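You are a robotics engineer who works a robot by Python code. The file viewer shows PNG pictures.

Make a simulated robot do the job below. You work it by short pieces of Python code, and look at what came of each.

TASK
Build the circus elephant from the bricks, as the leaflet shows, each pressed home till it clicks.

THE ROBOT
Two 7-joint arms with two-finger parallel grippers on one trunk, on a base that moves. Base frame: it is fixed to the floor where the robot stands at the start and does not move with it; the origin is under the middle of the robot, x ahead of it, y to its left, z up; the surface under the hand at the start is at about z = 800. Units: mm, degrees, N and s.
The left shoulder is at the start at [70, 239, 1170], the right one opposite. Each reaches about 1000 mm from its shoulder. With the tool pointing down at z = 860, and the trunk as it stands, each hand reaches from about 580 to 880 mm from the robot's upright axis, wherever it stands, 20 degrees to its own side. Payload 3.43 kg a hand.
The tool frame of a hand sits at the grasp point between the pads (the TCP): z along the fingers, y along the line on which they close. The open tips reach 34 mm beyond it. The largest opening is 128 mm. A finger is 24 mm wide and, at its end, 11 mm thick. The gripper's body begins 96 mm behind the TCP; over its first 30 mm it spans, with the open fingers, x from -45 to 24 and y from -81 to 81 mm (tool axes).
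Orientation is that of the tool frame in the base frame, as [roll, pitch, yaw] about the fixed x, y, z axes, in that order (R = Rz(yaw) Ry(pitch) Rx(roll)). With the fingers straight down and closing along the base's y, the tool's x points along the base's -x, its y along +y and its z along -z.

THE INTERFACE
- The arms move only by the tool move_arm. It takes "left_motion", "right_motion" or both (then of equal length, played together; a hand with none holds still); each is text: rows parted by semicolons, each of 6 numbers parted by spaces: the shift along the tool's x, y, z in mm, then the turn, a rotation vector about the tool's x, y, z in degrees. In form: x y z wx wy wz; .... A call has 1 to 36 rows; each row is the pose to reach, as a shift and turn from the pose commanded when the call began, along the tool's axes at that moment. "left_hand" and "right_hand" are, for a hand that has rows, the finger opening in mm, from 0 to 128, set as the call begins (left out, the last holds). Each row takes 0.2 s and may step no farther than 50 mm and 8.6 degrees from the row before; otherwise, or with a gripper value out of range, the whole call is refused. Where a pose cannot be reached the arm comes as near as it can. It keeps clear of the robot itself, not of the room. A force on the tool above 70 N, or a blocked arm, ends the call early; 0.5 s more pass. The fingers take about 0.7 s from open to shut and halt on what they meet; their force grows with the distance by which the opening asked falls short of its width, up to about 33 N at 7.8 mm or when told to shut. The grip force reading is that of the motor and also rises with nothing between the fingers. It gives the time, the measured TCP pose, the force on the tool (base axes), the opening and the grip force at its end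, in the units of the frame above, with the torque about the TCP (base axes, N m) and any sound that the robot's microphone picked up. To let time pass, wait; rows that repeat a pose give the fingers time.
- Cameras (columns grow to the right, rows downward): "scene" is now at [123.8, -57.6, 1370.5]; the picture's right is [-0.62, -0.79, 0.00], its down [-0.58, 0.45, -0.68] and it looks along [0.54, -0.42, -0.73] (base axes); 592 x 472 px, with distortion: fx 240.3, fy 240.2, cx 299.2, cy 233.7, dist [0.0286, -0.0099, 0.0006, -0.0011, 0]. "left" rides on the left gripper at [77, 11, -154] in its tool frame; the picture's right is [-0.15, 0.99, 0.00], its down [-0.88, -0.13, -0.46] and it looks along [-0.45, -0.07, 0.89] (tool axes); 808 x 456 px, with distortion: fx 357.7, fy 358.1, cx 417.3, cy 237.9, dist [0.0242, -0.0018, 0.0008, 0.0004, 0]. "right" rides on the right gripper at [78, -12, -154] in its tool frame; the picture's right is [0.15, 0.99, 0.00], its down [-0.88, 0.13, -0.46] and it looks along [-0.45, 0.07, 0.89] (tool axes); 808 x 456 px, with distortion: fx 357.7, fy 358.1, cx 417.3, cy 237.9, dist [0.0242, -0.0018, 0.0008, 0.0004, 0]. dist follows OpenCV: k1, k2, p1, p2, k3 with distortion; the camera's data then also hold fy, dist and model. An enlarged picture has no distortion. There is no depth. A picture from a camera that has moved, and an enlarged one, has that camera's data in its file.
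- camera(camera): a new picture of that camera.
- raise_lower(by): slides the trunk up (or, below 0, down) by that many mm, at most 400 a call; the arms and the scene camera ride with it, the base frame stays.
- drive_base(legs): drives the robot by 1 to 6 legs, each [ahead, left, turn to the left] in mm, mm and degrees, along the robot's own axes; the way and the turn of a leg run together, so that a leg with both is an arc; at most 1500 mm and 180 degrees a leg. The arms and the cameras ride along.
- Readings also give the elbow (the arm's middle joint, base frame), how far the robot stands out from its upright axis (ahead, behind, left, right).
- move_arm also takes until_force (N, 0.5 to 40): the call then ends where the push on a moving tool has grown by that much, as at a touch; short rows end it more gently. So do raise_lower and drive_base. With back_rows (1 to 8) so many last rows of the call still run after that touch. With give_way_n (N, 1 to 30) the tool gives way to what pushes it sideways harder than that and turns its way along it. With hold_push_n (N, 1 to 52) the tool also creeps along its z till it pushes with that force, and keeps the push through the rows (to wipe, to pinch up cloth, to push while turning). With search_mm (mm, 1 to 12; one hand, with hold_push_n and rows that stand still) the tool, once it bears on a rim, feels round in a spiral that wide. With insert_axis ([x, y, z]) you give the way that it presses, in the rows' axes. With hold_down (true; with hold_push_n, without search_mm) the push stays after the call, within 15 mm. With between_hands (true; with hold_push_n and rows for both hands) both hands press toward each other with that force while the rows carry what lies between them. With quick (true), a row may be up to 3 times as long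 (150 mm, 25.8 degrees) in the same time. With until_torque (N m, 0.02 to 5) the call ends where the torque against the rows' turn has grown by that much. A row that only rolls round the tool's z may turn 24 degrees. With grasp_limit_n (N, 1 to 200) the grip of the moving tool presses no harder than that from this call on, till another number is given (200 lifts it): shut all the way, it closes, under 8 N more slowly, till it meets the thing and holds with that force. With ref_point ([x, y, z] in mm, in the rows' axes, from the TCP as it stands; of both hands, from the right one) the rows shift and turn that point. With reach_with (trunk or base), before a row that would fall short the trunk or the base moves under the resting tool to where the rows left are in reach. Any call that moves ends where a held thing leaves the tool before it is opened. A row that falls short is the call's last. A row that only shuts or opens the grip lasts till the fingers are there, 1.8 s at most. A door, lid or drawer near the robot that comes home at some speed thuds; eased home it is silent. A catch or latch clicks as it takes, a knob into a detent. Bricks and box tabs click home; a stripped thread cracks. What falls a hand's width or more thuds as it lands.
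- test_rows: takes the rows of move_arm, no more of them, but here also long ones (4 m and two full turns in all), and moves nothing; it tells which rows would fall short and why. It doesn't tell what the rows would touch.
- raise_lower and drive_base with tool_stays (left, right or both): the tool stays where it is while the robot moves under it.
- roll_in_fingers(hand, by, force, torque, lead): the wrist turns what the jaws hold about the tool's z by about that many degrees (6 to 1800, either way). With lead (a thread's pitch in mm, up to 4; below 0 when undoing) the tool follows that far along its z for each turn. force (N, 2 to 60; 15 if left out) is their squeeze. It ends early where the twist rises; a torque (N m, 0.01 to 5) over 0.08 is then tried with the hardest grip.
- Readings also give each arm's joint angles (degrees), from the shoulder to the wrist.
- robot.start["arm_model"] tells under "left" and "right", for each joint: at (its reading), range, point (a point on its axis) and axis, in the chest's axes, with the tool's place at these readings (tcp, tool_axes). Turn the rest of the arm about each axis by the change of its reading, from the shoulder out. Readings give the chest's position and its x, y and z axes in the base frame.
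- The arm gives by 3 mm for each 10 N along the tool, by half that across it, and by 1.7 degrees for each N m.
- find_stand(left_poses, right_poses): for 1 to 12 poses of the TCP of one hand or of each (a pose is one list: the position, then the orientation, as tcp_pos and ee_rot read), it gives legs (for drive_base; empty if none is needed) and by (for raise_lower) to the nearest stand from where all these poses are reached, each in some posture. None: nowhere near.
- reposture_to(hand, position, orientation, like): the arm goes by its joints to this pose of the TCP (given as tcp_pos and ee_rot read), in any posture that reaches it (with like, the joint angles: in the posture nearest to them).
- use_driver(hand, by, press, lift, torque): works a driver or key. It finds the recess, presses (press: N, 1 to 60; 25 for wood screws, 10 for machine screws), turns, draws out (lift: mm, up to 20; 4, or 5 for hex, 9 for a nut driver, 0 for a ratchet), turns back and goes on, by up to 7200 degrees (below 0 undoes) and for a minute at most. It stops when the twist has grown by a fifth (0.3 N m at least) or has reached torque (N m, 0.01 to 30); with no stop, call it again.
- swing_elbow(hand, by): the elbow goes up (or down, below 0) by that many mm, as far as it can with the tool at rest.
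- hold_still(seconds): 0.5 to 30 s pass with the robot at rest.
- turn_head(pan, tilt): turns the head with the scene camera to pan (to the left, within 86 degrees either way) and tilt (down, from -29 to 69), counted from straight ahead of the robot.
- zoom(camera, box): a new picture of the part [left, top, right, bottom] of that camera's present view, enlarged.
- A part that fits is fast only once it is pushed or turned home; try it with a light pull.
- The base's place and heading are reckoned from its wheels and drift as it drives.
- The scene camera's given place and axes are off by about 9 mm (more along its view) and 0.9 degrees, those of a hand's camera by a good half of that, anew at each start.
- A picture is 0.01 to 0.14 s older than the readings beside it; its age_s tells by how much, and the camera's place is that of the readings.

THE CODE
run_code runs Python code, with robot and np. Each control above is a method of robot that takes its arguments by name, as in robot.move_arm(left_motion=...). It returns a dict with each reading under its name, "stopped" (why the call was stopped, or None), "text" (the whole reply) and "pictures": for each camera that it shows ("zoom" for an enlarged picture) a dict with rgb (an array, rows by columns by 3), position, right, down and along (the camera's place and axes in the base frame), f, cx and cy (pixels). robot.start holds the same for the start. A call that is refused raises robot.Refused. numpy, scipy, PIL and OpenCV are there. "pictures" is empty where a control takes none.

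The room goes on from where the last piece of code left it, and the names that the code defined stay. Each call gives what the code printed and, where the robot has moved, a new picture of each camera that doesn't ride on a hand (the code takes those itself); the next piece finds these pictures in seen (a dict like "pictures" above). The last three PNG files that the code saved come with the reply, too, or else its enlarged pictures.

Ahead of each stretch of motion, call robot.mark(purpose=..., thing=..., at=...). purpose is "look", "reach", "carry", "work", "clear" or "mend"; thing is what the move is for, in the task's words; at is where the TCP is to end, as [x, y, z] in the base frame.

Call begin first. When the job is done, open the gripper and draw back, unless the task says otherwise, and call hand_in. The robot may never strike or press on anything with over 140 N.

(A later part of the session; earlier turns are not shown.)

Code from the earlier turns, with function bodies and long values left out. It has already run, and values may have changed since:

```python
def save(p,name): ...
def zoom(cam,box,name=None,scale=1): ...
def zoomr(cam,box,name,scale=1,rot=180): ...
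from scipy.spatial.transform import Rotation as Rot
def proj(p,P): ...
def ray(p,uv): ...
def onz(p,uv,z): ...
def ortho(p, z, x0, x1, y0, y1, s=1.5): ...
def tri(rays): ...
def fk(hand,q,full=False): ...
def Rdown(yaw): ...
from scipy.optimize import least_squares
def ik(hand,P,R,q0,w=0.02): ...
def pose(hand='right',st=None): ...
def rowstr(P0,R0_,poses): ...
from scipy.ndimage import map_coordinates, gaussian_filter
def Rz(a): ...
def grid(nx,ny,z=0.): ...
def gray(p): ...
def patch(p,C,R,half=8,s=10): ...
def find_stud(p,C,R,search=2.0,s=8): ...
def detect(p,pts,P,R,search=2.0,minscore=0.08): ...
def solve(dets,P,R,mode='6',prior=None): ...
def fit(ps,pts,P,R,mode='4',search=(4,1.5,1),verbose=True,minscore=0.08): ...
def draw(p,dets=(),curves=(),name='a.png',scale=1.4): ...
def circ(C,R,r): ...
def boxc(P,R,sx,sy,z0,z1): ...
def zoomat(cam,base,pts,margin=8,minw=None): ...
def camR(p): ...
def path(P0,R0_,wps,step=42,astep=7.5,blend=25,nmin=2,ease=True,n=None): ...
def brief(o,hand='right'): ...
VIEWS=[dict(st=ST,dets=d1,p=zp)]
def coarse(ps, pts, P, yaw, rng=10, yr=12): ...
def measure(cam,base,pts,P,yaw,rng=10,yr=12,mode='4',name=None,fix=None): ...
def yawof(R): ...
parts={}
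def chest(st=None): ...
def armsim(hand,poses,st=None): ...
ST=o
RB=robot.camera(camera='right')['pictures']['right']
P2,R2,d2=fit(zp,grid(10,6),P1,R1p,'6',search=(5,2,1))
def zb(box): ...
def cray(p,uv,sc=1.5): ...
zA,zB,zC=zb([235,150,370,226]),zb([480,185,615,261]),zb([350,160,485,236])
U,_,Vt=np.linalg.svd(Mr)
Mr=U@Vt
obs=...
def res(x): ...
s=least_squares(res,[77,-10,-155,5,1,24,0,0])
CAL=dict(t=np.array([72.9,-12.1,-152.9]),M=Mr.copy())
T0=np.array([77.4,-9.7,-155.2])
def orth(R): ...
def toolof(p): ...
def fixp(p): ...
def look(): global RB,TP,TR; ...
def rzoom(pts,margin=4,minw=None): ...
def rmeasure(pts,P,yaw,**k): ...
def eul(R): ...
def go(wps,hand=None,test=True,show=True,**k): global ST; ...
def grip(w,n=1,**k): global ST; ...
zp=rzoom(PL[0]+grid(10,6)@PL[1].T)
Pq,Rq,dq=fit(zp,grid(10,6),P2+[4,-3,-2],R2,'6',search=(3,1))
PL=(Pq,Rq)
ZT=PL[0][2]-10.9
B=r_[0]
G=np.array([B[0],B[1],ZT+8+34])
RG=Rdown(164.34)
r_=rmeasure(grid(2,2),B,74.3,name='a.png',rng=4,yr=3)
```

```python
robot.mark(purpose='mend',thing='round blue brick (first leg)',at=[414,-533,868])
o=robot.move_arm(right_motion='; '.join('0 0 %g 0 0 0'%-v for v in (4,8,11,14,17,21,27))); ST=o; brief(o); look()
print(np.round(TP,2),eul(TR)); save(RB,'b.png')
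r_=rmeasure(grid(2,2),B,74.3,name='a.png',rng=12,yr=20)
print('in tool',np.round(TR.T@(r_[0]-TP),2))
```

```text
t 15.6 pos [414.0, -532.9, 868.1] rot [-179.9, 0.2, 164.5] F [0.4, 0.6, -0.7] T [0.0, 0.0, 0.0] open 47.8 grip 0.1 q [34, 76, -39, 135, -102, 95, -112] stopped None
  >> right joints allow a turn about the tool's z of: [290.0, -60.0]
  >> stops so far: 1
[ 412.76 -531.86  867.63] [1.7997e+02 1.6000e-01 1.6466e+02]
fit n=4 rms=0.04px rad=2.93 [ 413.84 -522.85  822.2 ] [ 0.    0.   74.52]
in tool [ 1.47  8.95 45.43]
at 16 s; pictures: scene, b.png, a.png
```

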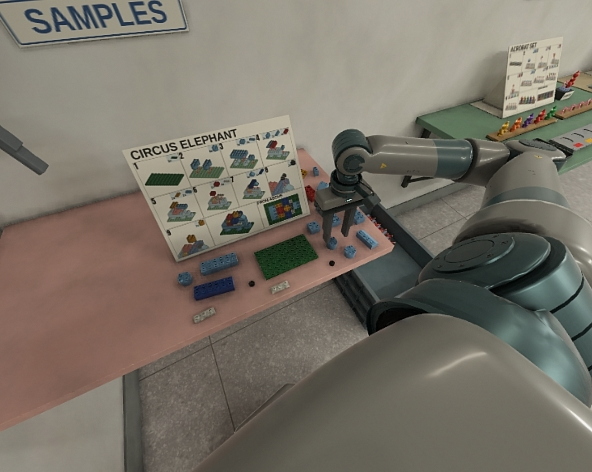

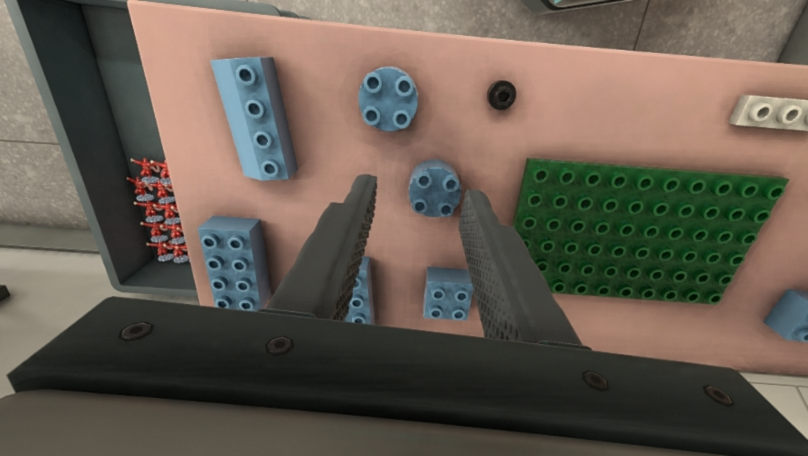

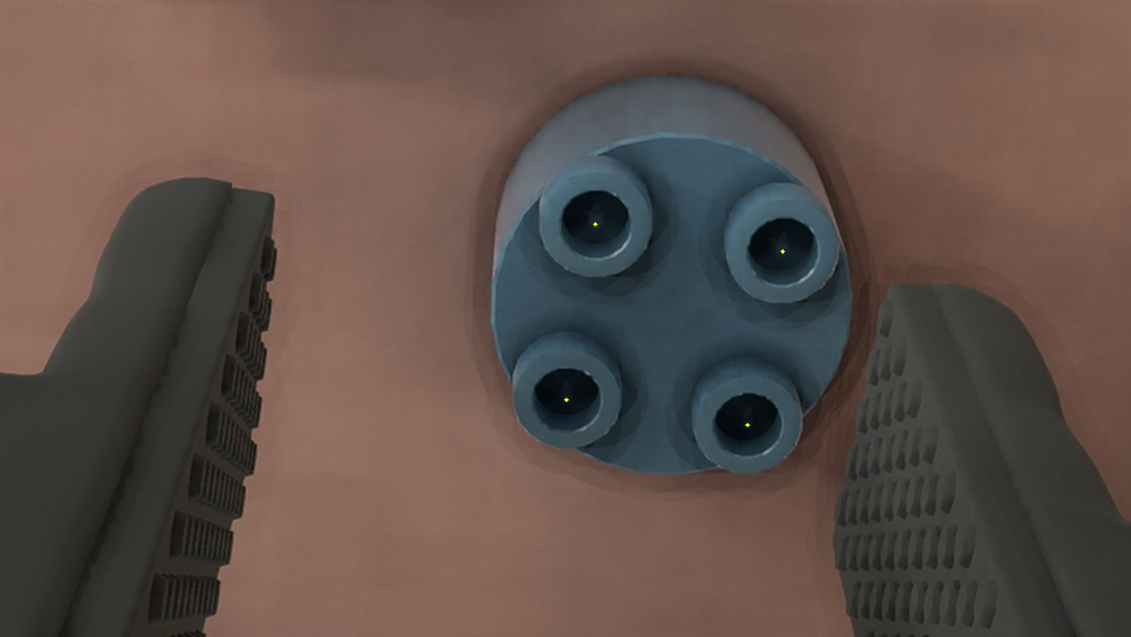

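```python
def rows_abs(ps): return rowstr(TP,TR,ps)
def run(ps,hand=None,show=True,**k):
    global ST
    if hand is not None: k['right_hand']=hand
    o=robot.move_arm(right_motion=rows_abs(ps),**k); ST=o
    if show: brief(o)
    look()
    if show: print('   cam-tool',np.round(TP,2),eul(TR),'err',np.round(TP-ps[-1][0],2),np.round(np.degrees(Rot.from_matrix(TR@ps[-1][1].T).as_rotvec()),2))
    return o
def sink(G,RG,step=12,pre=None,**k):
    # sideways first, then straight down
    lat=np.linalg.norm((G-TP)[:2]); ps=[]
    top=np.array([G[0],G[1],TP[2]]); dz=TP[2]-G[2]
    pre=pre if pre is not None else (2 if lat>3 else 1)
    for i in range(pre): ps.append((top-[0,0,min(2,dz/4)*i/max(pre,1)],RG))
    n=max(2,int(np.ceil(dz/step))+1)
    w=np.ones(n); w[-1]=0.45; w[0]=0.7
    for s_ in np.cumsum(w)/w.sum(): ps.append((top-[0,0,dz*s_],RG))
    return run(ps,**k)
B=r_[0]; G=np.array([B[0],B[1],ZT+8+34]); RG=Rdown(164.5)
robot.mark(purpose='reach',thing='round blue brick (first leg)',at=G.tolist())
sink(G,RG)
r_=rmeasure(grid(2,2),B,74.5,name='a.png',rng=4,yr=3)
print('in tool',np.round(TR.T@(r_[0]-TP),2))
if abs((TR.T@(r_[0]-TP))[1])<3 and np.linalg.norm(ST['right_wrist_force'])<4:
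    grip(0)
    r_=rmeasure(grid(2,2),B,74.5,name='b.png',rng=4,yr=3,mode='6')
    print('in tool',np.round(TR.T@(r_[0]-TP),2),eul(TR.T@r_[1]))
```

```text
t 17.2 pos [413.8, -523.4, 841.6] rot [-179.9, 0.1, 164.5] F [0.4, 0.2, -0.3] T [-0.04, -0.02, 0.01] open 47.8 grip 0.1 q [32, 74, -41, 135, -106, 94, -111] stopped None
  >> right joints allow a turn about the tool's z of: [290.0, -60.0]
  >> stops so far: 1
   cam-tool [ 412.74 -523.84  840.08] [-1.7992e+02  7.0000e-02  1.6470e+02] err [-1.1  -0.99 -0.6 ] [-0.1  -0.04  0.2 ]
fit n=4 rms=0.26px rad=2.95 [ 413.6  -524.11  820.2 ] [ 0.   0.  74.6]
in tool [-0.88 -0.   19.88]
t 18.1 pos [414.0, -523.5, 841.3] rot [179.9, 0.0, 164.5] F [-0.3, 0.3, 0.3] T [0.03, 0.0, 0.0] open 29.9 grip 33.0 q [32, 74, -41, 134, -106, 94, -111] stopped None
  >> right joints allow a turn about the tool's z of: [290.0, -60.0]
  >> stops so far: 1
fit n=4 rms=0.14px rad=2.95 [ 415.17 -524.22  820.4 ] [-1.45  0.21 74.33]
in tool [-1.2  -0.27 20.09] [178.47  -0.25  90.26]
at 18 s; pictures: scene, a.png, b.png
```

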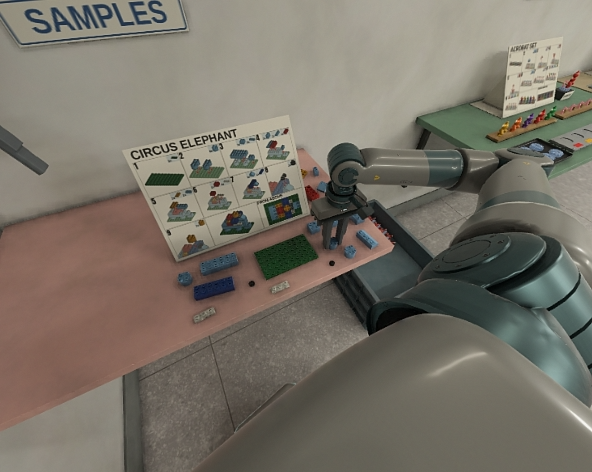

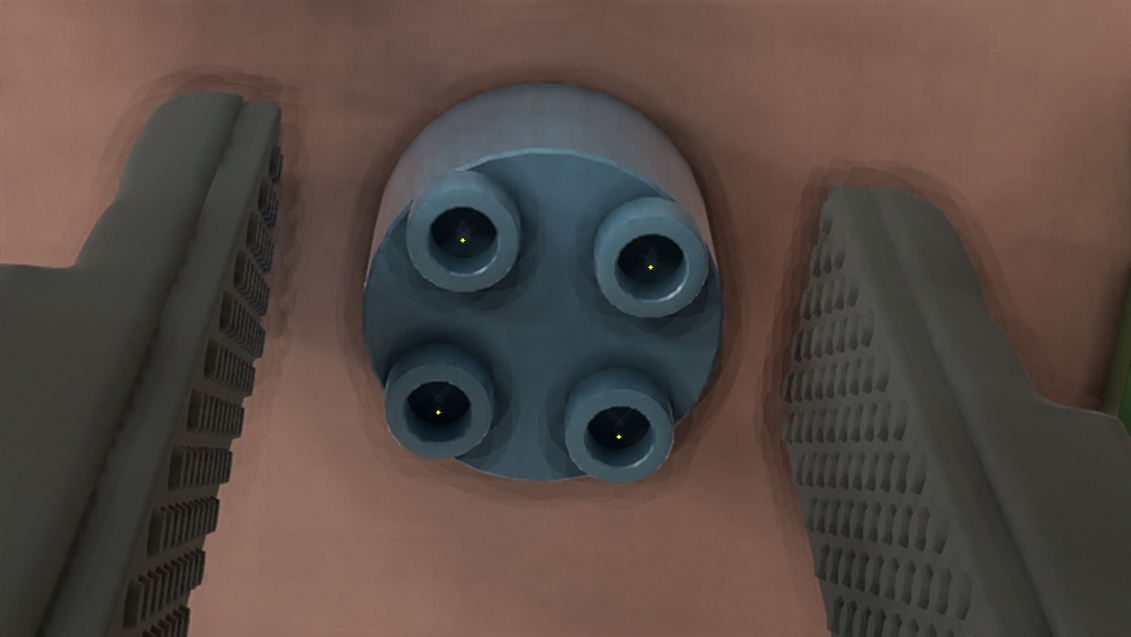

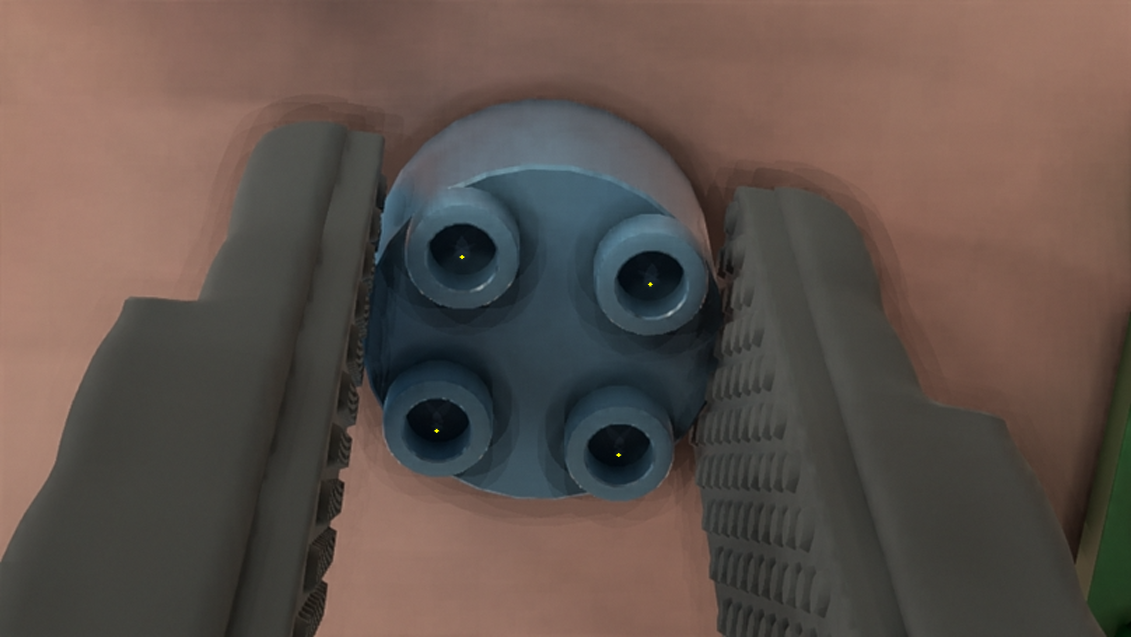

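```python
def rgbs(p):
    if 'c' not in p: p['c']=np.stack([gaussian_filter(p['rgb'][...,k].astype(float),0.5) for k in range(3)],-1)
    return p['c']
def radial(p,C,R,ang,rr):
    W=C+(np.cos(ang)[:,None,None]*R[:,0]+np.sin(ang)[:,None,None]*R[:,1])*rr[None,:,None]
    uv=proj(p,W.reshape(-1,3)); im=rgbs(p)
    return np.stack([map_coordinates(im[...,k],[uv[:,1],uv[:,0]],order=1,mode='nearest') for k in range(3)],-1).reshape(len(ang),len(rr),3)
RIe,ROe=2.95,4.7
def refine_stud(p,C,R,win=0.55,dbg=False):
    v=R.T@(p['position']-C); a0=np.arctan2(v[1],v[0]); c=np.zeros(2)
    for it in range(2):
        Cc=C+R[:,:2]@c; E=[]
        for r0,ac,span,sgn in ((RIe,a0,105,1),(ROe,a0+np.pi,105,0)):
            ang=ac+np.radians(np.linspace(-span,span,43)); rr=np.arange(r0-win,r0+win+.01,0.025)
            V=gaussian_filter(radial(p,Cc,R,ang,rr),(0.7,2.5,0),mode='nearest'); g=np.gradient(V,axis=1)
            g=g.sum(2) if sgn else np.linalg.norm(g,axis=2)
            j=g.argmax(1); w=g.max(1); ok=(j>1)&(j<len(rr)-2)&(w>0.3*np.percentile(w,70))
            for a,jj,ww in zip(ang[ok],j[ok],w[ok]): E.append((c[0]+np.cos(a)*rr[jj],c[1]+np.sin(a)*rr[jj],r0,1.0 if sgn else 0.7))
        E=np.array(E)
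        if len(E)<25: return None
        f=least_squares(lambda a:(np.hypot(E[:,0]-a[0],E[:,1]-a[1])-E[:,2])*E[:,3],c,loss='cauchy',f_scale=0.05); c=f.x
    if dbg:
        d=np.hypot(E[:,0]-c[0],E[:,1]-c[1]); print(np.round(c,3),len(E),np.round([np.median(d[E[:,2]==r]) for r in (RIe,ROe)],3),np.round(np.median(abs(f.fun)),3))
    return dict(uv=proj(p,C+R[:,:2]@c)[0],rms=np.median(abs(f.fun)),n=len(E),rad=RIe,inl=(abs(f.fun)<0.1).sum())
def refit(ps,pts,P,R,mode='4',verbose=True,dbg=False,its=2,mininl=36):
    if isinstance(ps,dict): ps=[ps]
    for it in range(its):
        dets=[]
        for p in ps:
            for q in pts:
                W=P+R@q; uv=proj(p,W)[0]; m=4.7*p['f']/np.linalg.norm(W-p['position'])*0.7
                if not(m<uv[0]<p['rgb'].shape[1]-m and m<uv[1]<p['rgb'].shape[0]-m): continue
                d=refine_stud(p,W,R,dbg=dbg and it==its-1)
                if d and d['inl']>=mininl: d['q']=np.array(q); d['p']=p; dets.append(d)
        if len(dets)<2: print('few studs',len(dets)); return P,R,dets
        P,R,rms=solve(dets,P,R,mode)
    if verbose: print('refit n=%d rms=%.2fpx'%(len(dets),rms),np.round(P,2),eul(R))
    return P,R,dets
zb_=r_[3]
Pb,Rb,db=refit(zb_,grid(2,2),r_[0],Rz(74.5),'4',dbg=True)
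Pb6,Rb6,_=refit(zb_,grid(2,2),Pb,Rb,'6')
draw(zb_,db,[circ(Pb+Rb@q,Rb,r) for q in grid(2,2) for r in (RIe,ROe)]+[circ(Pb+Rb@[0,0,-z_],Rb,15.9) for z_ in (4.5,23.7)],scale=1.7)
zp=rzoom(PL[0]+grid(10,6)@PL[1].T); Pq,Rq,dq=fit(zp,grid(10,6),PL[0]+[0,0,-1],PL[1],'6',search=(4,1))
Pq,Rq,dq=refit(zp,grid(10,6),Pq,Rq,'6')
print('brick over plate plane',Rq.T@(Pb-Pq))
for q in grid(10,6)[[55,57,49,30]]: refine_stud(zp,Pq+Rq@q,Rq,dbg=True)
```

```text
[ 0.024 -0.033] 86 [2.904 4.596] 0.054
[0.009 0.019] 84 [2.927 4.723] 0.025
[-0.014 -0.037] 83 [2.927 4.599] 0.048
[-0.016  0.016] 86 [2.949 4.676] 0.034
refit n=4 rms=0.17px [ 414.89 -524.15  820.98] [ 0.    0.   74.43]
refit n=4 rms=0.03px [ 415.06 -524.16  820.57] [-7.500e-01 -2.000e-02  7.441e+01]
fit n=58 rms=0.09px rad=2.91 [ 468.07 -395.89  808.32] [ 9.0000e-02  5.0000e-02 -1.0148e+02]
refit n=58 rms=0.09px [ 468.02 -395.92  808.39] [ 8.0000e-02  5.0000e-02 -1.0148e+02]
brick over plate plane [136.22800942 -26.52380025  12.74863924]
[ 0.041 -0.046] 86 [2.941 4.653] 0.033
[-0.008  0.022] 75 [2.927 4.6  ] 0.071
[-0.001 -0.012] 86 [2.925 4.654] 0.033
[-0.008  0.006] 86 [2.92  4.619] 0.048
at 18 s; pictures: a.png
```

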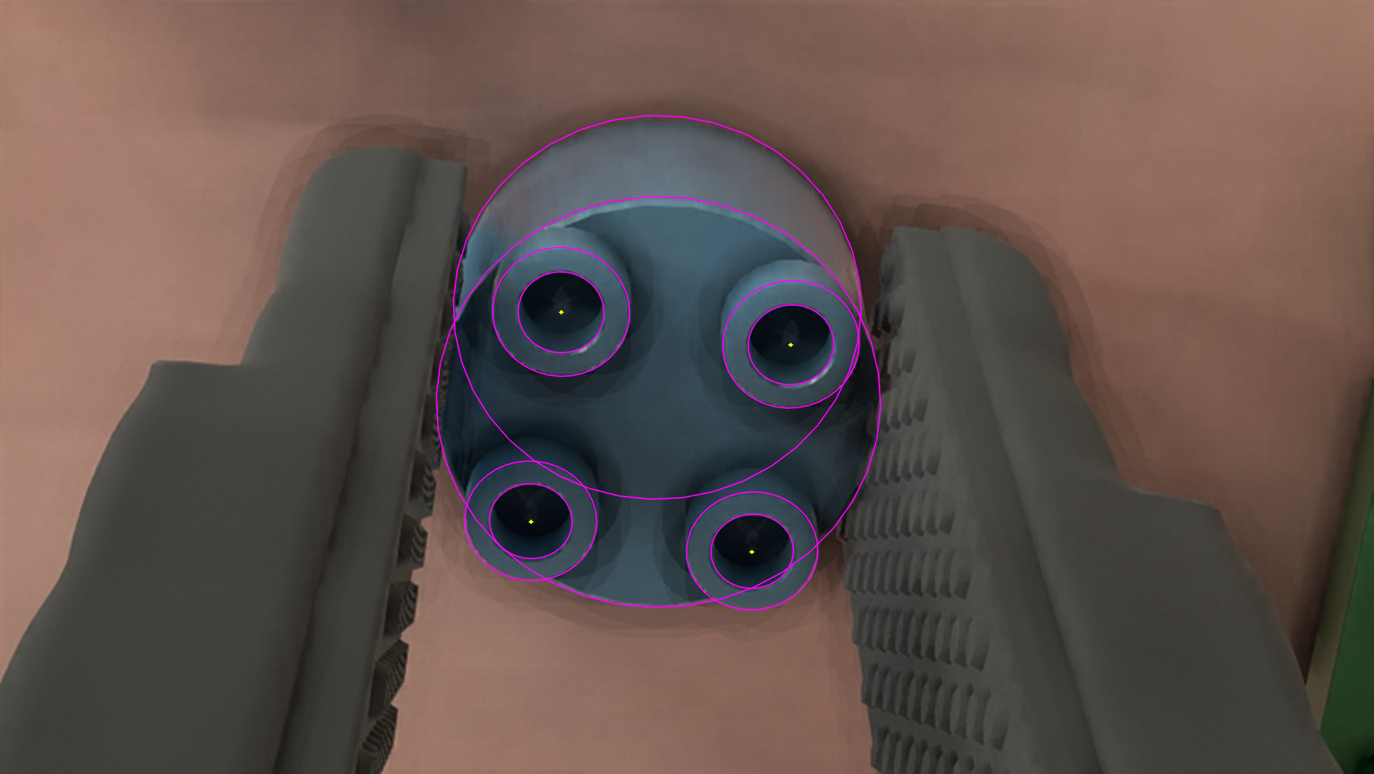

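```python
RIe,ROe=2.93,4.66
PL=(Pq,Rq)
HELD=dict(P=TR.T@(Pb-TP),R=TR.T@Rb,pts=grid(2,2)); print(HELD['P'],eul(HELD['R']))
BUILT=[]   # (pts in plate frame)
def mpos(c,r,z): return np.array([(c-4.5)*16,(r-2.5)*16,z],float)
def tooltarget(q,yawrel,up=0,off=(0,0)):
    # q: stud-top centre in plate frame, yawrel: brick's yaw in plate frame
    Pb_=PL[0]+PL[1]@(q+[off[0],off[1],up]); Rb_=PL[1]@Rz(yawrel)
    R=Rb_@HELD['R'].T
    return Pb_-R@HELD['P'],R
def plate_studs():
    pts=[]
    occ={}
    for b_ in BUILT:
        for cell in b_['cells']: occ[cell]=max(occ.get(cell,0),b_['z'])
    for c_ in range(10):
        for r in range(6):
            if (c_,r) not in occ: pts.append(mpos(c_,r,0))
    for b_ in BUILT:
        for cell in b_['studs']:
            if occ[cell]==b_['z']: pts.append(mpos(*cell,b_['z']))
    return np.array(pts)
def see_plate(sr=3,name=None):
    global PL,ZP,DP
    pts=plate_studs(); W=PL[0]+pts@PL[1].T
    ZP=rzoom(W,10)
    P,R,d=fit(ZP,pts,*PL,'4',search=(sr,),verbose=False)
    P,R,d=fit(ZP,pts,P,R,'6',search=(1,),verbose=False)
    # keep studs that agree
    e=np.array([np.linalg.norm(proj(ZP,P+R@x['q'])[0]-x['uv']) for x in d]); good=np.array([x['q'] for x,ee in zip(d,e) if ee<1.2])
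    P,R,DP=refit(ZP,good,P,R,'6',its=1)
    if len(DP)<8: raise RuntimeError('plate not seen')
    PL=(P,R)
    if name: draw(ZP,DP,name=name)
    VIEWS.append(dict(st=ST,dets=[(x['q'],x['uv']) for x in DP],p={k:v for k,v in ZP['raw'].items() if k not in('rgb','g','c')}))
def see_held(mode='4',name=None,sr=None,update=True):
    global ZH
    P=TP+TR@HELD['P']; R=TR@HELD['R']; pts=HELD['pts']
    ZH=rzoom(P+pts@R.T,18)
    if sr: P,R,d=fit(ZH,pts,P,R,mode,search=(sr,1),verbose=False)
    P,R,d=refit(ZH,pts,P,R,mode,verbose=False)
    p_=TR.T@(P-TP); r__=TR.T@R
    print('held n=%d in tool'%len(d),np.round(p_,2),'moved',np.round(p_-HELD['P'],2),np.round(np.degrees(Rot.from_matrix(r__@HELD['R'].T).as_rotvec()),2))
    if update: HELD['P'],HELD['R']=p_,r__
    if name: draw(ZH,d,name=name)
def relerr(q,yawrel):
    P=TP+TR@HELD['P']; R=TR@HELD['R']
    e=PL[1].T@(P-PL[0])-q; w=np.degrees(Rot.from_matrix(PL[1].T@R@Rz(yawrel).T).as_rotvec())
    print('brick vs seat',np.round(e,2),'deg',np.round(w,2)); return e,w
Q=mpos(1.5,3.5,19.2); YR=180
Pt_,Rt_=tooltarget(Q,YR,up=13); print(Pt_,eul(Rt_))
robot.mark(purpose='carry',thing='round blue brick (first leg)',at=tooltarget(Q,YR)[0].tolist())
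go([(TP+[0,0,48],TR),(Pt_+[0,0,22],Rt_),(Pt_,Rt_)],step=32)
see_plate(name='a.png'); see_held(name='b.png'); relerr(Q,YR)
```

```text
[-0.90921533 -0.27055821 19.51820838] [ 1.7992e+02 -3.0000e-02  9.0170e+01]
[ 492.36695882 -351.6706547   860.17252512] [ 1.7991e+02 -1.0000e-02  1.6868e+02]
t 20.7 pos [493.2, -350.0, 862.3] rot [-179.9, 0.4, 168.4] F [0.2, -0.5, 0.3] T [0.01, 0.0, -0.01] open 29.9 grip 33.1 q [65, 48, -71, 128, -104, 100, -92] stopped None
  >> right joints allow a turn about the tool's z of: [270.0, -80.0]
  >> stops so far: 1
   cam-tool [ 492.23 -350.43  862.23] [179.88   0.3  168.39] err [-0.13  1.24  2.06] [-0.03 -0.31 -0.3 ]
refit n=48 rms=0.09px [ 466.79 -395.44  809.96] [ 2.1000e-01  6.0000e-02 -1.0148e+02]
held n=4 in tool [-0.97 -0.25 19.66] moved [-0.06  0.02  0.15] [-0.    0.   -0.06]
brick vs seat [-0.99  1.16 13.29] deg [ 0.18  0.02 -0.24]
at 21 s; pictures: scene, a.png, b.png
```

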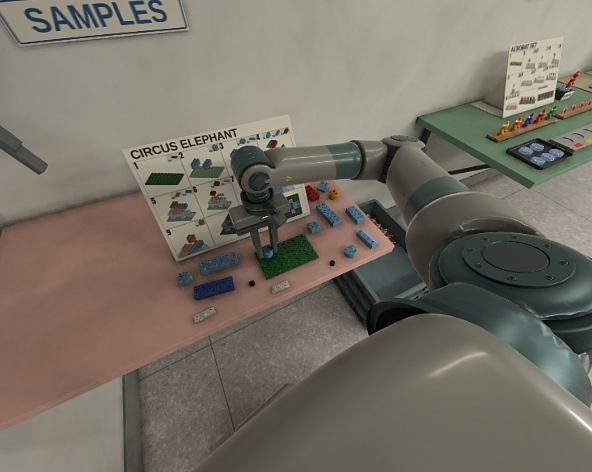

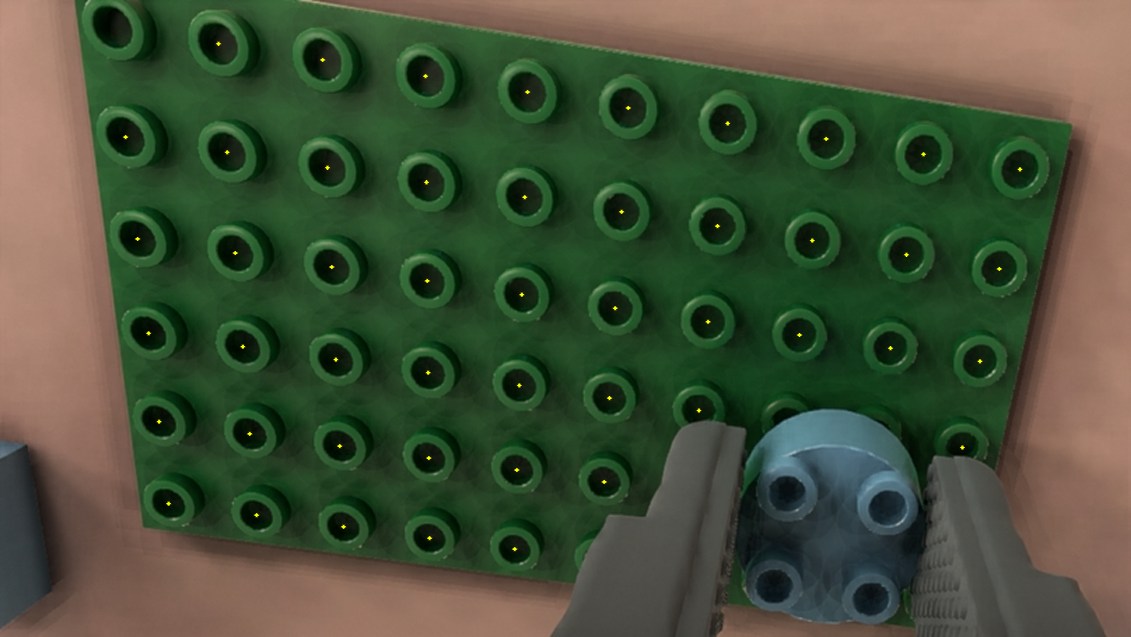

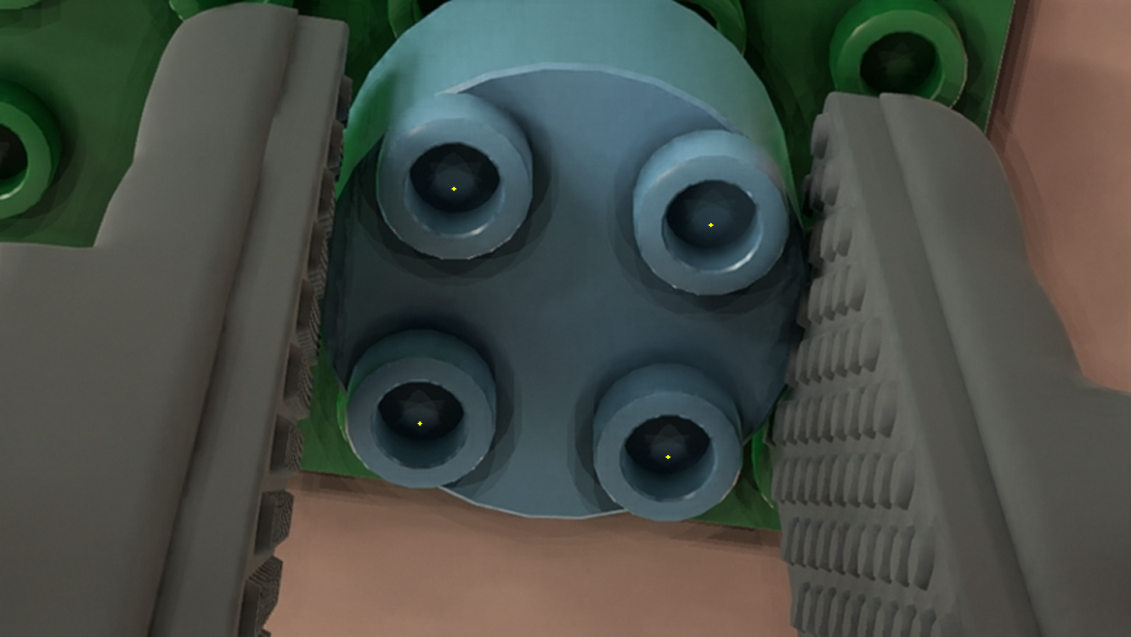

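```python
Pt_,Rt_=tooltarget(Q,YR,up=5.5)
sink(Pt_,Rt_,step=6)
see_plate(); see_held(); relerr(Q,YR)
```

```text
t 21.8 pos [491.6, -351.8, 853.3] rot [-179.9, 0.2, 168.9] F [-0.4, -0.6, -0.5] T [-0.01, -0.01, 0.03] open 29.9 grip 32.6 q [64, 48, -71, 128, -105, 99, -93] stopped None
  >> right joints allow a turn about the tool's z of: [270.0, -80.0]
  >> stops so far: 1
   cam-tool [ 490.66 -352.35  852.63] [1.7999e+02 1.7000e-01 1.6882e+02] err [-0.33 -1.17 -1.81] [-0.1  -0.02  0.19]
refit n=46 rms=0.09px [ 466.93 -396.32  808.93] [ 1.8000e-01 -1.0000e-02 -1.0153e+02]
held n=4 in tool [-0.96 -0.25 19.64] moved [ 0.01 -0.   -0.03] [ 0.   -0.    0.01]
brick vs seat [ 0.42 -0.44  4.82] deg [ 0.07 -0.01  0.23]
at 22 s; pictures: scene, 302_zoom.png, 303_zoom.png
```

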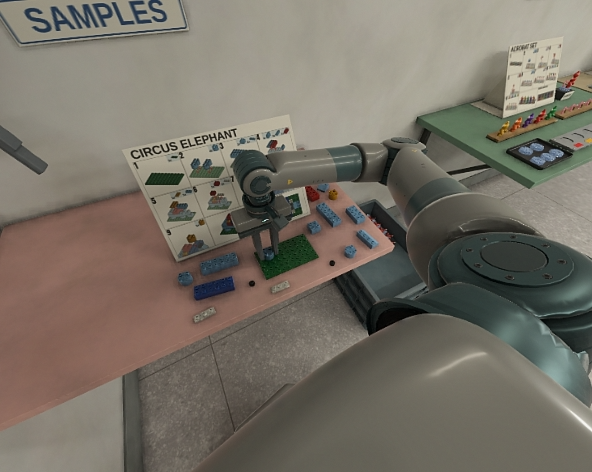

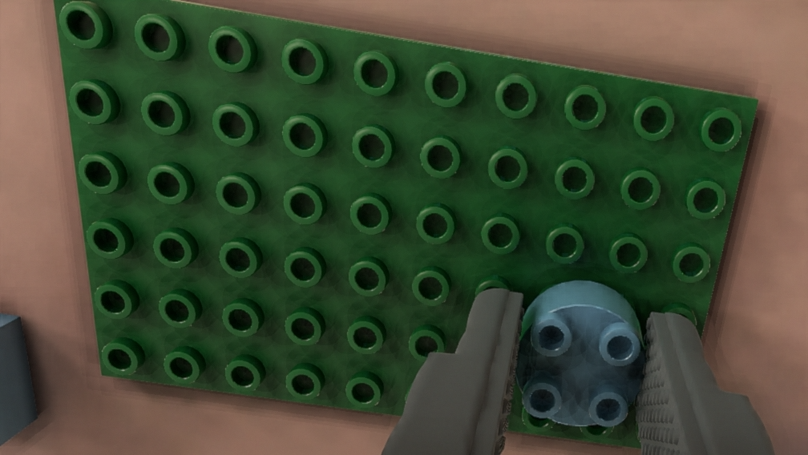

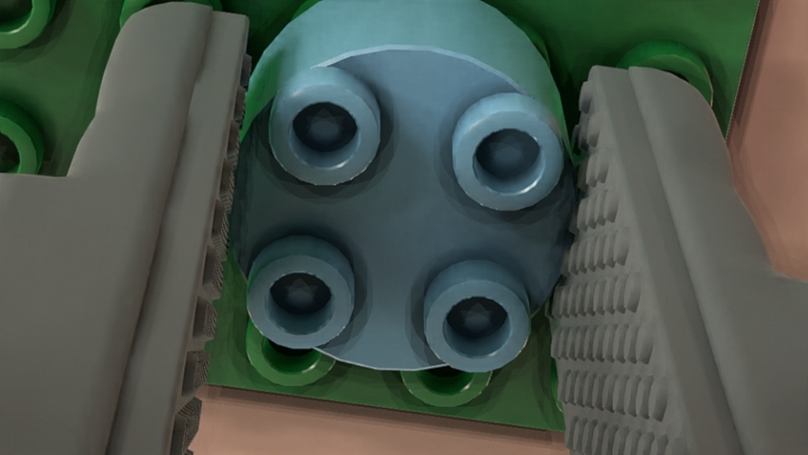

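```python
robot.mark(purpose='work',thing='round blue brick (first leg), press home',at=tooltarget(Q,YR)[0].tolist())
ps=[]
for up in (4,2,0,-2,-4,-6,-8):
    P_,R_=tooltarget(Q,YR,up=up,off=(0.1,-0.1)); ps.append((P_,R_))
o=run(ps,until_force=20)
see_plate(); see_held(name='a.png',sr=1.5); relerr(Q,YR)
```

```text
t 23.7 pos [491.8, -352.5, 846.8] rot [-180.0, 0.3, 168.4] F [-4.6, -2.4, 16.0] T [-0.01, 0.05, -0.03] open 29.9 grip 33.0 q [64, 48, -72, 127, -106, 99, -93] stopped None
  >> right joints allow a turn about the tool's z of: [270.0, -80.0]
  >> heard: click
  >> stops so far: 1
   cam-tool [ 491.6  -352.13  848.26] [179.87   0.25 168.43] err [ 0.48 -0.    8.45] [ 0.07 -0.17 -0.16]
refit n=47 rms=0.11px [ 466.98 -396.34  809.69] [ 1.6000e-01 -3.0000e-02 -1.0173e+02]
held n=4 in tool [-1.   -0.26 19.67] moved [-0.04 -0.01  0.03] [-0.    0.   -0.01]
brick vs seat [-0.07  0.25 -0.31] deg [0.17 0.12 0.05]
at 24 s; pictures: scene, a.png
```

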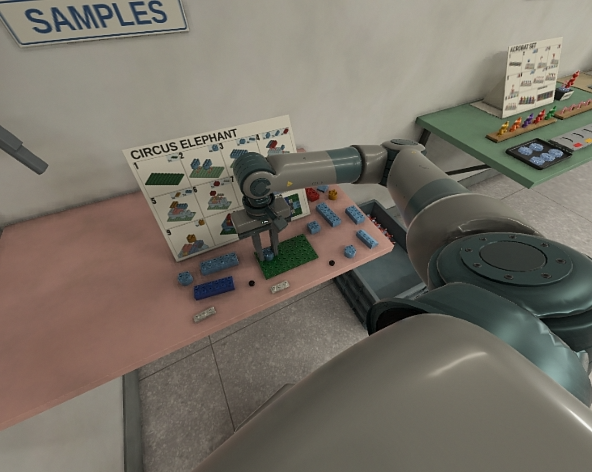

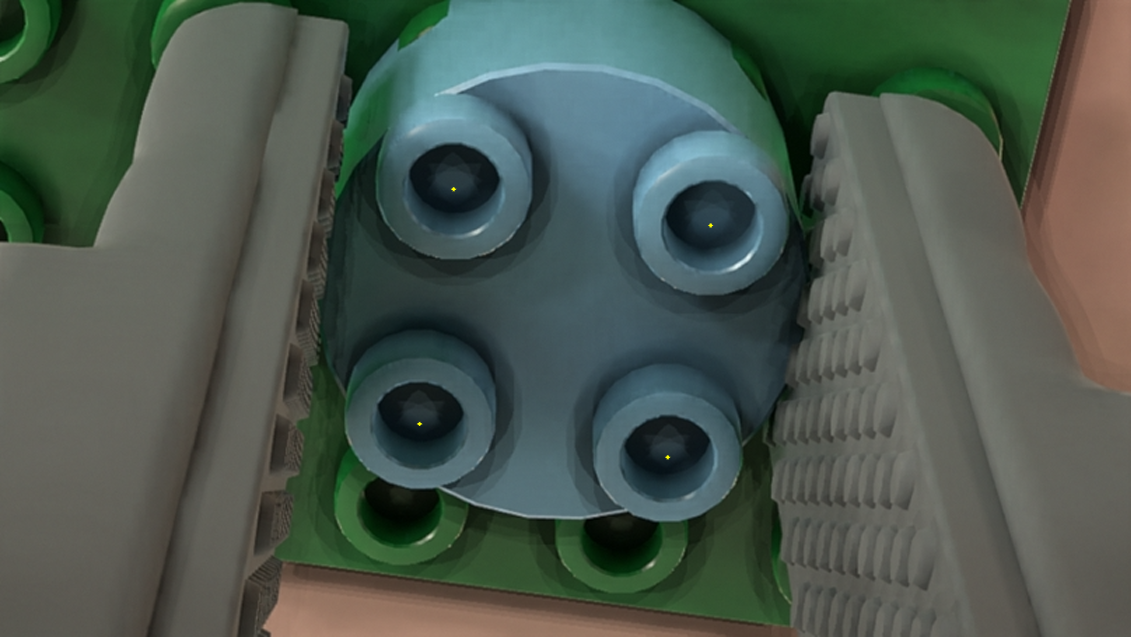

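```python
def add_built(name,cols,rows,z,studcols=None):
    cells=[(c_,r) for c_ in cols for r in rows]
    BUILT.append(dict(name=name,cells=cells,z=z,studs=[x for x in cells if studcols is None or x[0] in studcols]))
add_built('leg',[1,2],[3,4],19.2)
robot.mark(purpose='clear',thing='round blue brick (first leg)',at=(TP+[0,0,45]).tolist())
o=robot.move_arm(right_motion='0 0 -4 0 0 0; 0 0 -7 0 0 0'); ST=o; brief(o); look()
OFF=np.array([4.3,-1.5,-2.3])
B=parts['rndB'][0]+OFF; RG=Rdown(166.9); H=np.array([B[0],B[1],B[2]+34+16])
def leave(wps,hand,lift=40,wait=1,**k):
    # open, rise straight, then flow on
    global ST
    pk={a:k.pop(a) for a in ('step','astep','blend') if a in k}
    ps=[(TP.copy(),TR.copy())]*wait+[(TP+[0,0,6],TR),(TP+[0,0,20],TR)]
    ps+=path(TP+[0,0,20],TR,[(TP+[0,0,lift+15],TR)]+wps,**pk)
    t=robot.test_rows(right_motion=rows_abs(ps))['text']
    if 'every row is in reach' not in t: raise RuntimeError(t)
    return run(ps,hand=hand,**k)
robot.mark(purpose='reach',thing='round blue brick (second leg)',at=[B[0],B[1],ZT+42])
leave([(H+[0,0,22],RG),(H,RG)],hand=48,lift=35,step=36)
r_=rmeasure(grid(2,2),B,76.9,name='a.png',rng=6,yr=4); print('in tool',np.round(TR.T@(r_[0]-TP),2))
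see_plate(name='b.png')
```

```text
t 24.4 pos [493.6, -350.9, 847.6] rot [-180.0, 0.3, 168.4] F [-0.5, 0.2, 2.3] T [0.02, -0.01, 0.0] open 29.9 grip 32.9 q [64, 48, -72, 127, -106, 99, -93] stopped None
  >> right joints allow a turn about the tool's z of: [270.0, -80.0]
  >> stops so far: 1
t 27.8 pos [361.6, -542.6, 874.2] rot [180.0, -0.4, 166.9] F [1.3, 0.5, -0.6] T [0.02, -0.02, -0.01] open 48.1 grip 0.0 q [55, 87, -66, 142, -100, 84, -112] stopped None
  >> right joints allow a turn about the tool's z of: [280.0, -60.0]
  >> stops so far: 1
   cam-tool [ 360.4  -543.02  874.29] [179.91  -0.39 166.9 ] err [ 0.6  -0.12  2.09] [0.17 0.36 0.  ]
fit n=4 rms=0.04px rad=2.95 [ 359.68 -543.17  822.68] [ 0.    0.   76.85]
in tool [ 0.31 -0.39 51.62]
refit n=46 rms=0.06px [ 468.49 -395.88  810.2 ] [   0.17    0.12 -101.78]
at 28 s; pictures: scene, a.png, b.png
```

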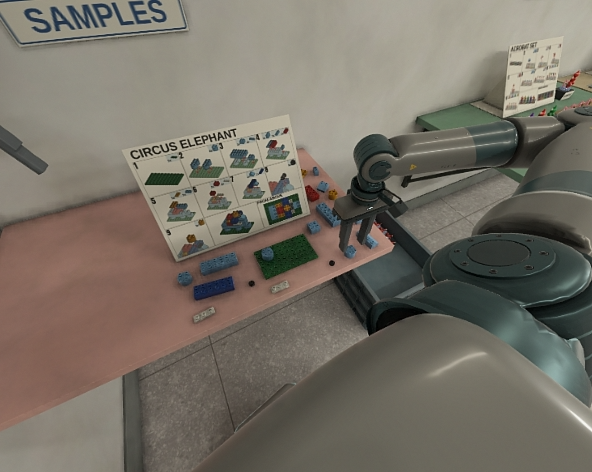

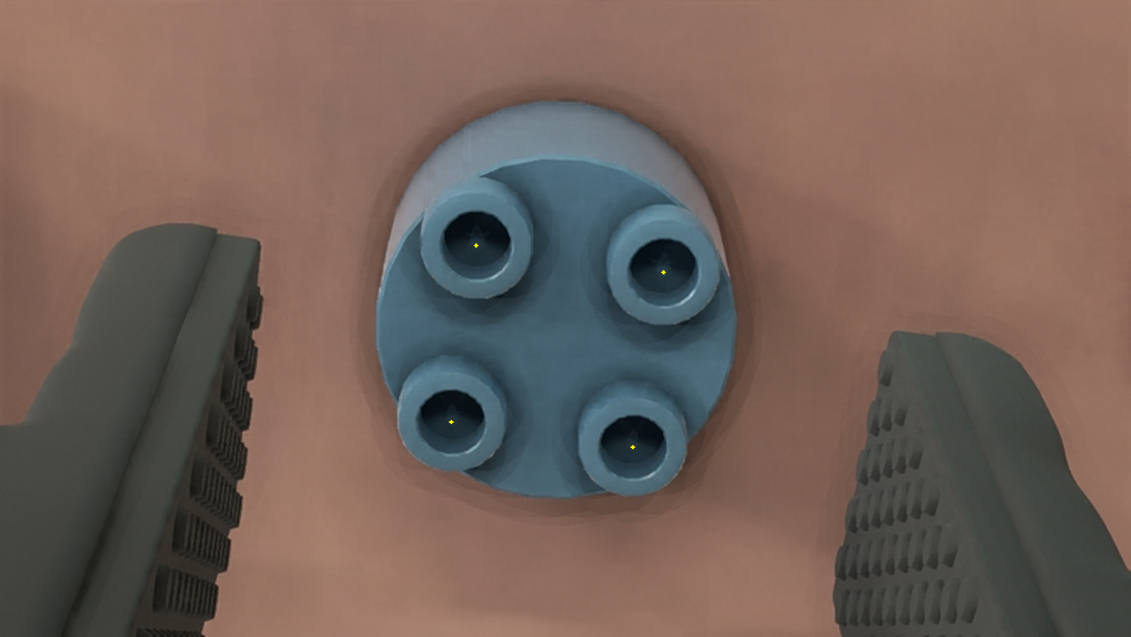

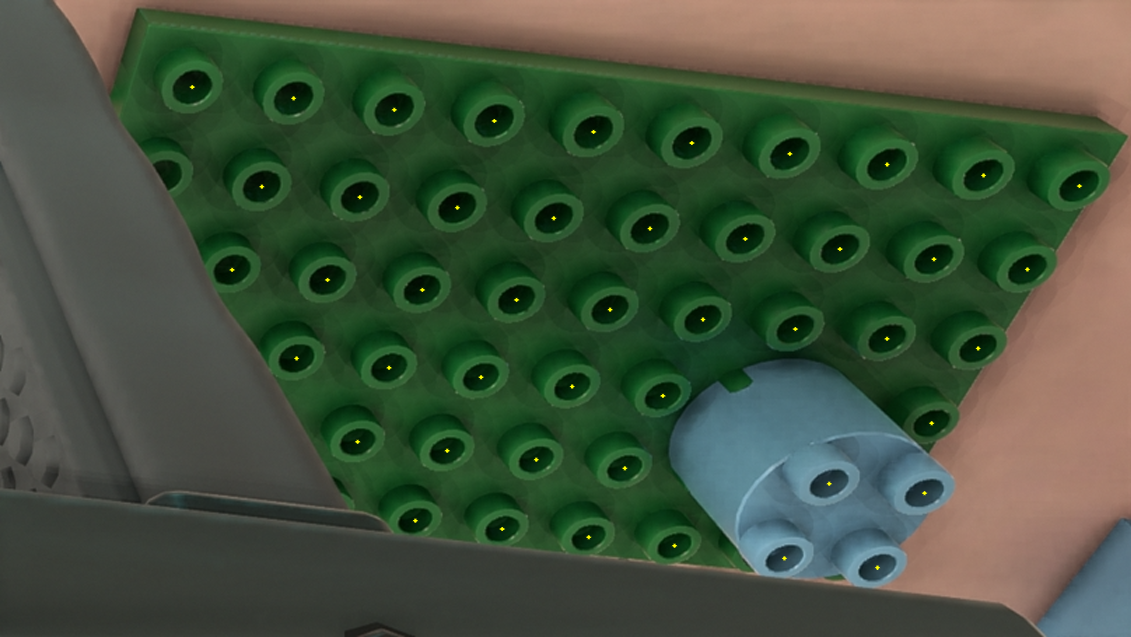

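```python
def inhand(pts,P,R,name=None,sr=2):
    global HELD
    z=rzoom(P+pts@R.T,18)
    P,R,d=fit(z,pts,P,R,'4',search=(sr,1),verbose=False); P,R,d=refit(z,pts,P,R,'4',verbose=False)
    HELD=dict(P=TR.T@(P-TP),R=TR.T@R,pts=pts)
    print('held n=%d'%len(d),np.round(HELD['P'],2),eul(HELD['R']))
    if name: draw(z,d,name=name)
def pick(pts,B,BR,RG,depth=15.7,shift=(0,0),name='a.png',**k):
    # depth: fingertips below the stud tops; shift: brick centre in tool x,y
    G=B-RG@np.array([shift[0],shift[1],34-depth])
    sink(G,RG)
    if np.linalg.norm(ST['right_wrist_force'])>4: raise RuntimeError('touch')
    grip(0,**k)
    inhand(pts,B,BR,name,sr=3)
def carry(Q,YR,lift=48,over=22,up=9.5,via=(),step=34,**k):
    Pt_,Rt_=tooltarget(Q,YR,up=up)
    go([(TP+[0,0,lift],TR)]+list(via)+[(Pt_+[0,0,over],Rt_),(Pt_,Rt_)],step=step,**k)
    see_plate(); see_held(name='b.png'); return relerr(Q,YR)
def press(Q,YR,F=22,deep=10,name='c.png',off=(0,0)):
    e,w=relerr(Q,YR); ps=[]
    ups=[e[2]-0.5,max(e[2]-2,6.2)]+list(np.arange(4.5,-deep-0.1,-2.0))
    for up in ups: ps.append(tooltarget(Q,YR,up=up,off=off))
    last=ups[-1]; back=min(deep-1,F*0.36)
    ps+=[tooltarget(Q,YR,up=last+back*0.6,off=off),tooltarget(Q,YR,up=last+back,off=off)]
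    o=run(ps,until_force=F,back_rows=2)
    see_plate(); see_held(name=name,sr=1.5); relerr(Q,YR)
    return 'click' in o['text']
pick(grid(2,2),r_[0],r_[1],Rdown(166.85))
Q=mpos(5.5,3.5,19.2); YR=180
robot.mark(purpose='carry',thing='round blue brick (second leg)',at=tooltarget(Q,YR)[0].tolist())
carry(Q,YR)
```

```text
t 29.2 pos [359.4, -543.9, 842.3] rot [-179.8, 0.0, 166.9] F [-0.5, 0.0, -0.1] T [0.01, 0.01, -0.02] open 48.1 grip 0.0 q [51, 87, -69, 141, -106, 80, -112] stopped None
  >> right joints allow a turn about the tool's z of: [280.0, -60.0]
  >> stops so far: 1
   cam-tool [ 359.25 -545.01  841.81] [-1.7986e+02 -5.0000e-02  1.6684e+02] err [-0.43 -1.84  0.83] [-0.13  0.08 -0.01]
t 29.8 pos [359.5, -544.2, 842.0] rot [-179.8, -0.1, 166.9] F [-0.2, -0.3, -0.3] T [0.01, 0.0, 0.03] open 30.1 grip 33.4 q [51, 87, -69, 141, -106, 80, -112] stopped None
  >> right joints allow a turn about the tool's z of: [280.0, -60.0]
  >> stops so far: 1
held n=4 [-0.53 -0.39 19.5 ] [1.7988e+02 1.0000e-01 8.9970e+01]
t 32.1 pos [481.5, -411.1, 858.5] rot [179.9, 0.2, 168.5] F [-0.2, 0.1, -0.3] T [-0.02, -0.01, 0.0] open 29.9 grip 33.6 q [64, 57, -70, 129, -103, 97, -99] stopped None
  >> right joints allow a turn about the tool's z of: [270.0, -70.0]
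  >> stops so far: 1
   cam-tool [ 480.09 -411.54  858.66] [1.7992e+02 1.1000e-01 1.6845e+02] err [-0.24  2.82  0.24] [ 0.03 -0.07  0.26]
refit n=44 rms=0.10px [ 467.27 -395.71  809.87] [ 1.4000e-01 -1.0000e-02 -1.0169e+02]
held n=4 in tool [-0.52 -0.29 19.45] moved [ 0.    0.11 -0.05] [ 0.   -0.    0.01]
brick vs seat [-2.83  0.4  10.09] deg [0.09 0.18 0.16]
at 32 s; pictures: scene, a.png, b.png
```

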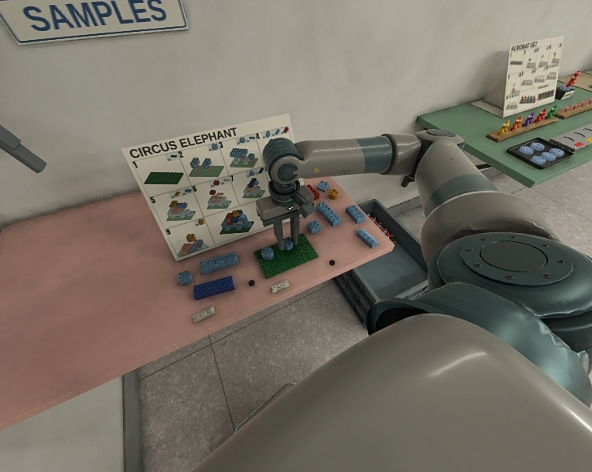

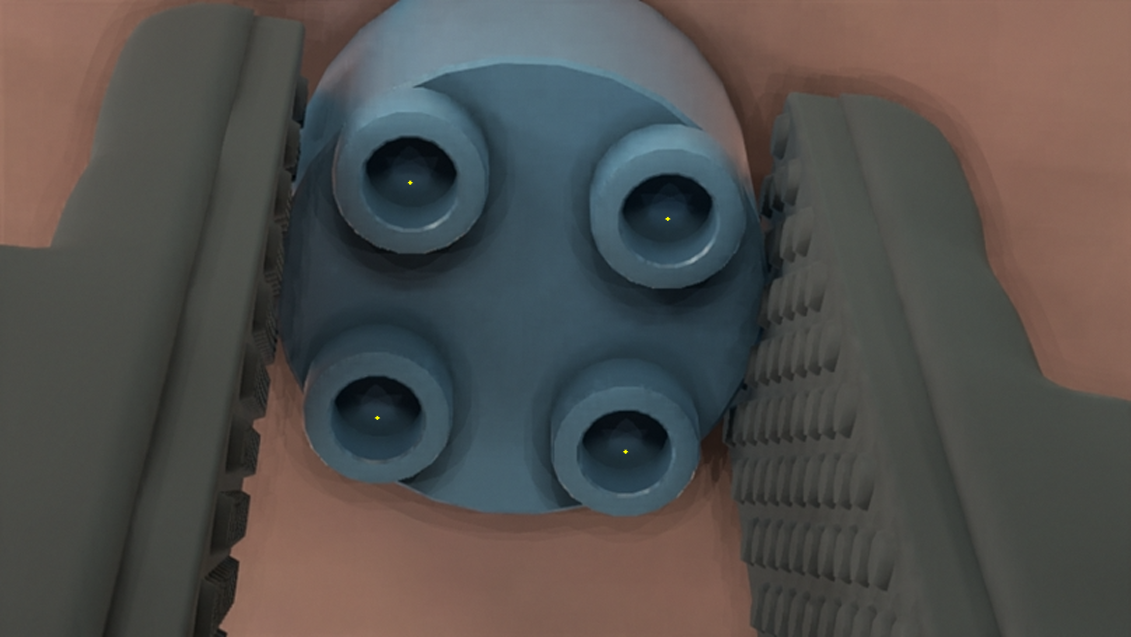

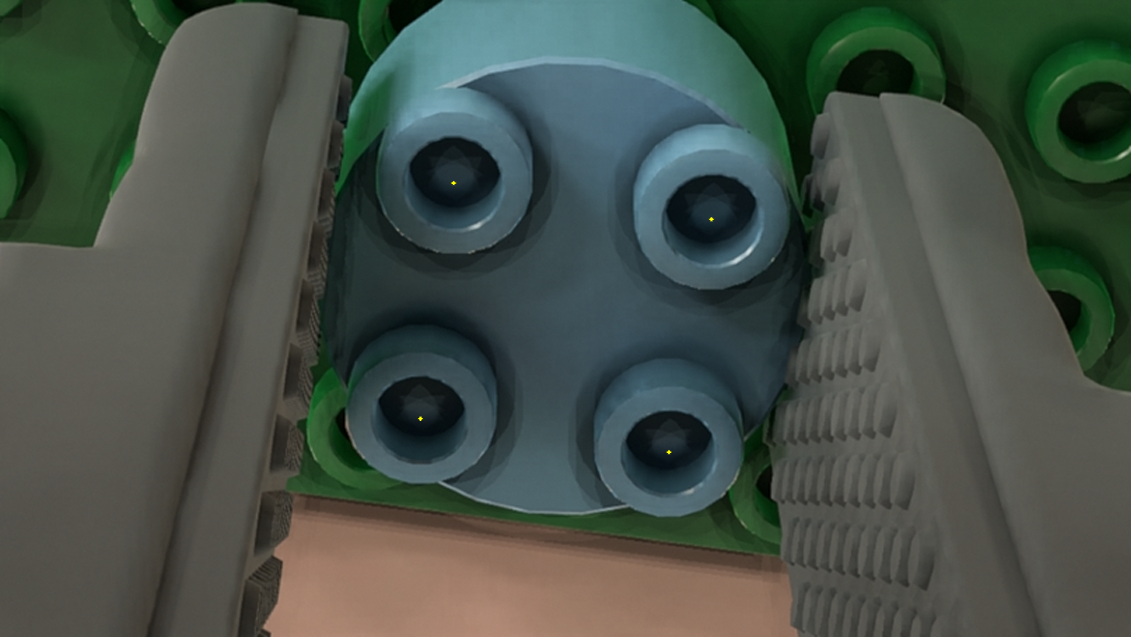

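```python
def fine(Q,YR,up=5.8,tol=0.8,gain=0.85):
    e,w=relerr(Q,YR)
    if np.hypot(*e[:2])>tol or abs(w[2])>0.6:
        Pt_,Rt_=tooltarget(Q,YR,up=up,off=e[:2]*(1-gain))
        sink(Pt_,Rt_,step=6,pre=1)
        see_plate(); see_held(); return relerr(Q,YR)
    return e,w
def press(Q,YR,F=22,deep=10,name='c.png',off=(0,0)):
    e,w=relerr(Q,YR); ps=[]
    ups=[max(e[2]-1,min(e[2],5.2))]+([5.5] if e[2]>8 else [])+list(np.arange(3.5,-deep-0.6,-2.25))
    for up in ups: ps.append(tooltarget(Q,YR,up=up,off=off))
    last=ups[-1]; back=min(deep-1,F*0.36)
    ps+=[tooltarget(Q,YR,up=last+back*0.6,off=off),tooltarget(Q,YR,up=last+back,off=off)]
    o=run(ps,until_force=F,back_rows=2)
    see_plate(); see_held(name=name,sr=1.5); relerr(Q,YR)
    return 'click' in o['text']
e,w=fine(Q,YR)
if np.hypot(*e[:2])<1.0:
    robot.mark(purpose='work',thing='round blue brick (second leg), press home',at=tooltarget(Q,YR)[0].tolist())
    print(press(Q,YR))
```

```text
brick vs seat [-2.83  0.4  10.09] deg [0.09 0.18 0.16]
t 33.1 pos [480.2, -414.6, 853.4] rot [-179.7, -0.2, 167.9] F [-0.5, -0.2, -0.3] T [-0.03, 0.0, 0.0] open 29.9 grip 32.5 q [63, 57, -70, 129, -103, 97, -99] stopped None
  >> right joints allow a turn about the tool's z of: [270.0, -70.0]
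  >> stops so far: 1
   cam-tool [ 478.89 -414.99  853.83] [-179.59   -0.22  167.91] err [-0.44 -1.22 -0.53] [-0.25  0.29 -0.38]
refit n=43 rms=0.11px [ 467.81 -396.    809.  ] [ 9.0000e-02 -7.0000e-02 -1.0171e+02]
held n=4 in tool [-0.5  -0.29 19.4 ] moved [ 0.02 -0.   -0.06] [-0.  0.  0.]
brick vs seat [ 0.81 -0.83  6.19] deg [-0.19 -0.25 -0.36]
at 33 s; pictures: scene, 331_zoom.png, 332_zoom.png
```

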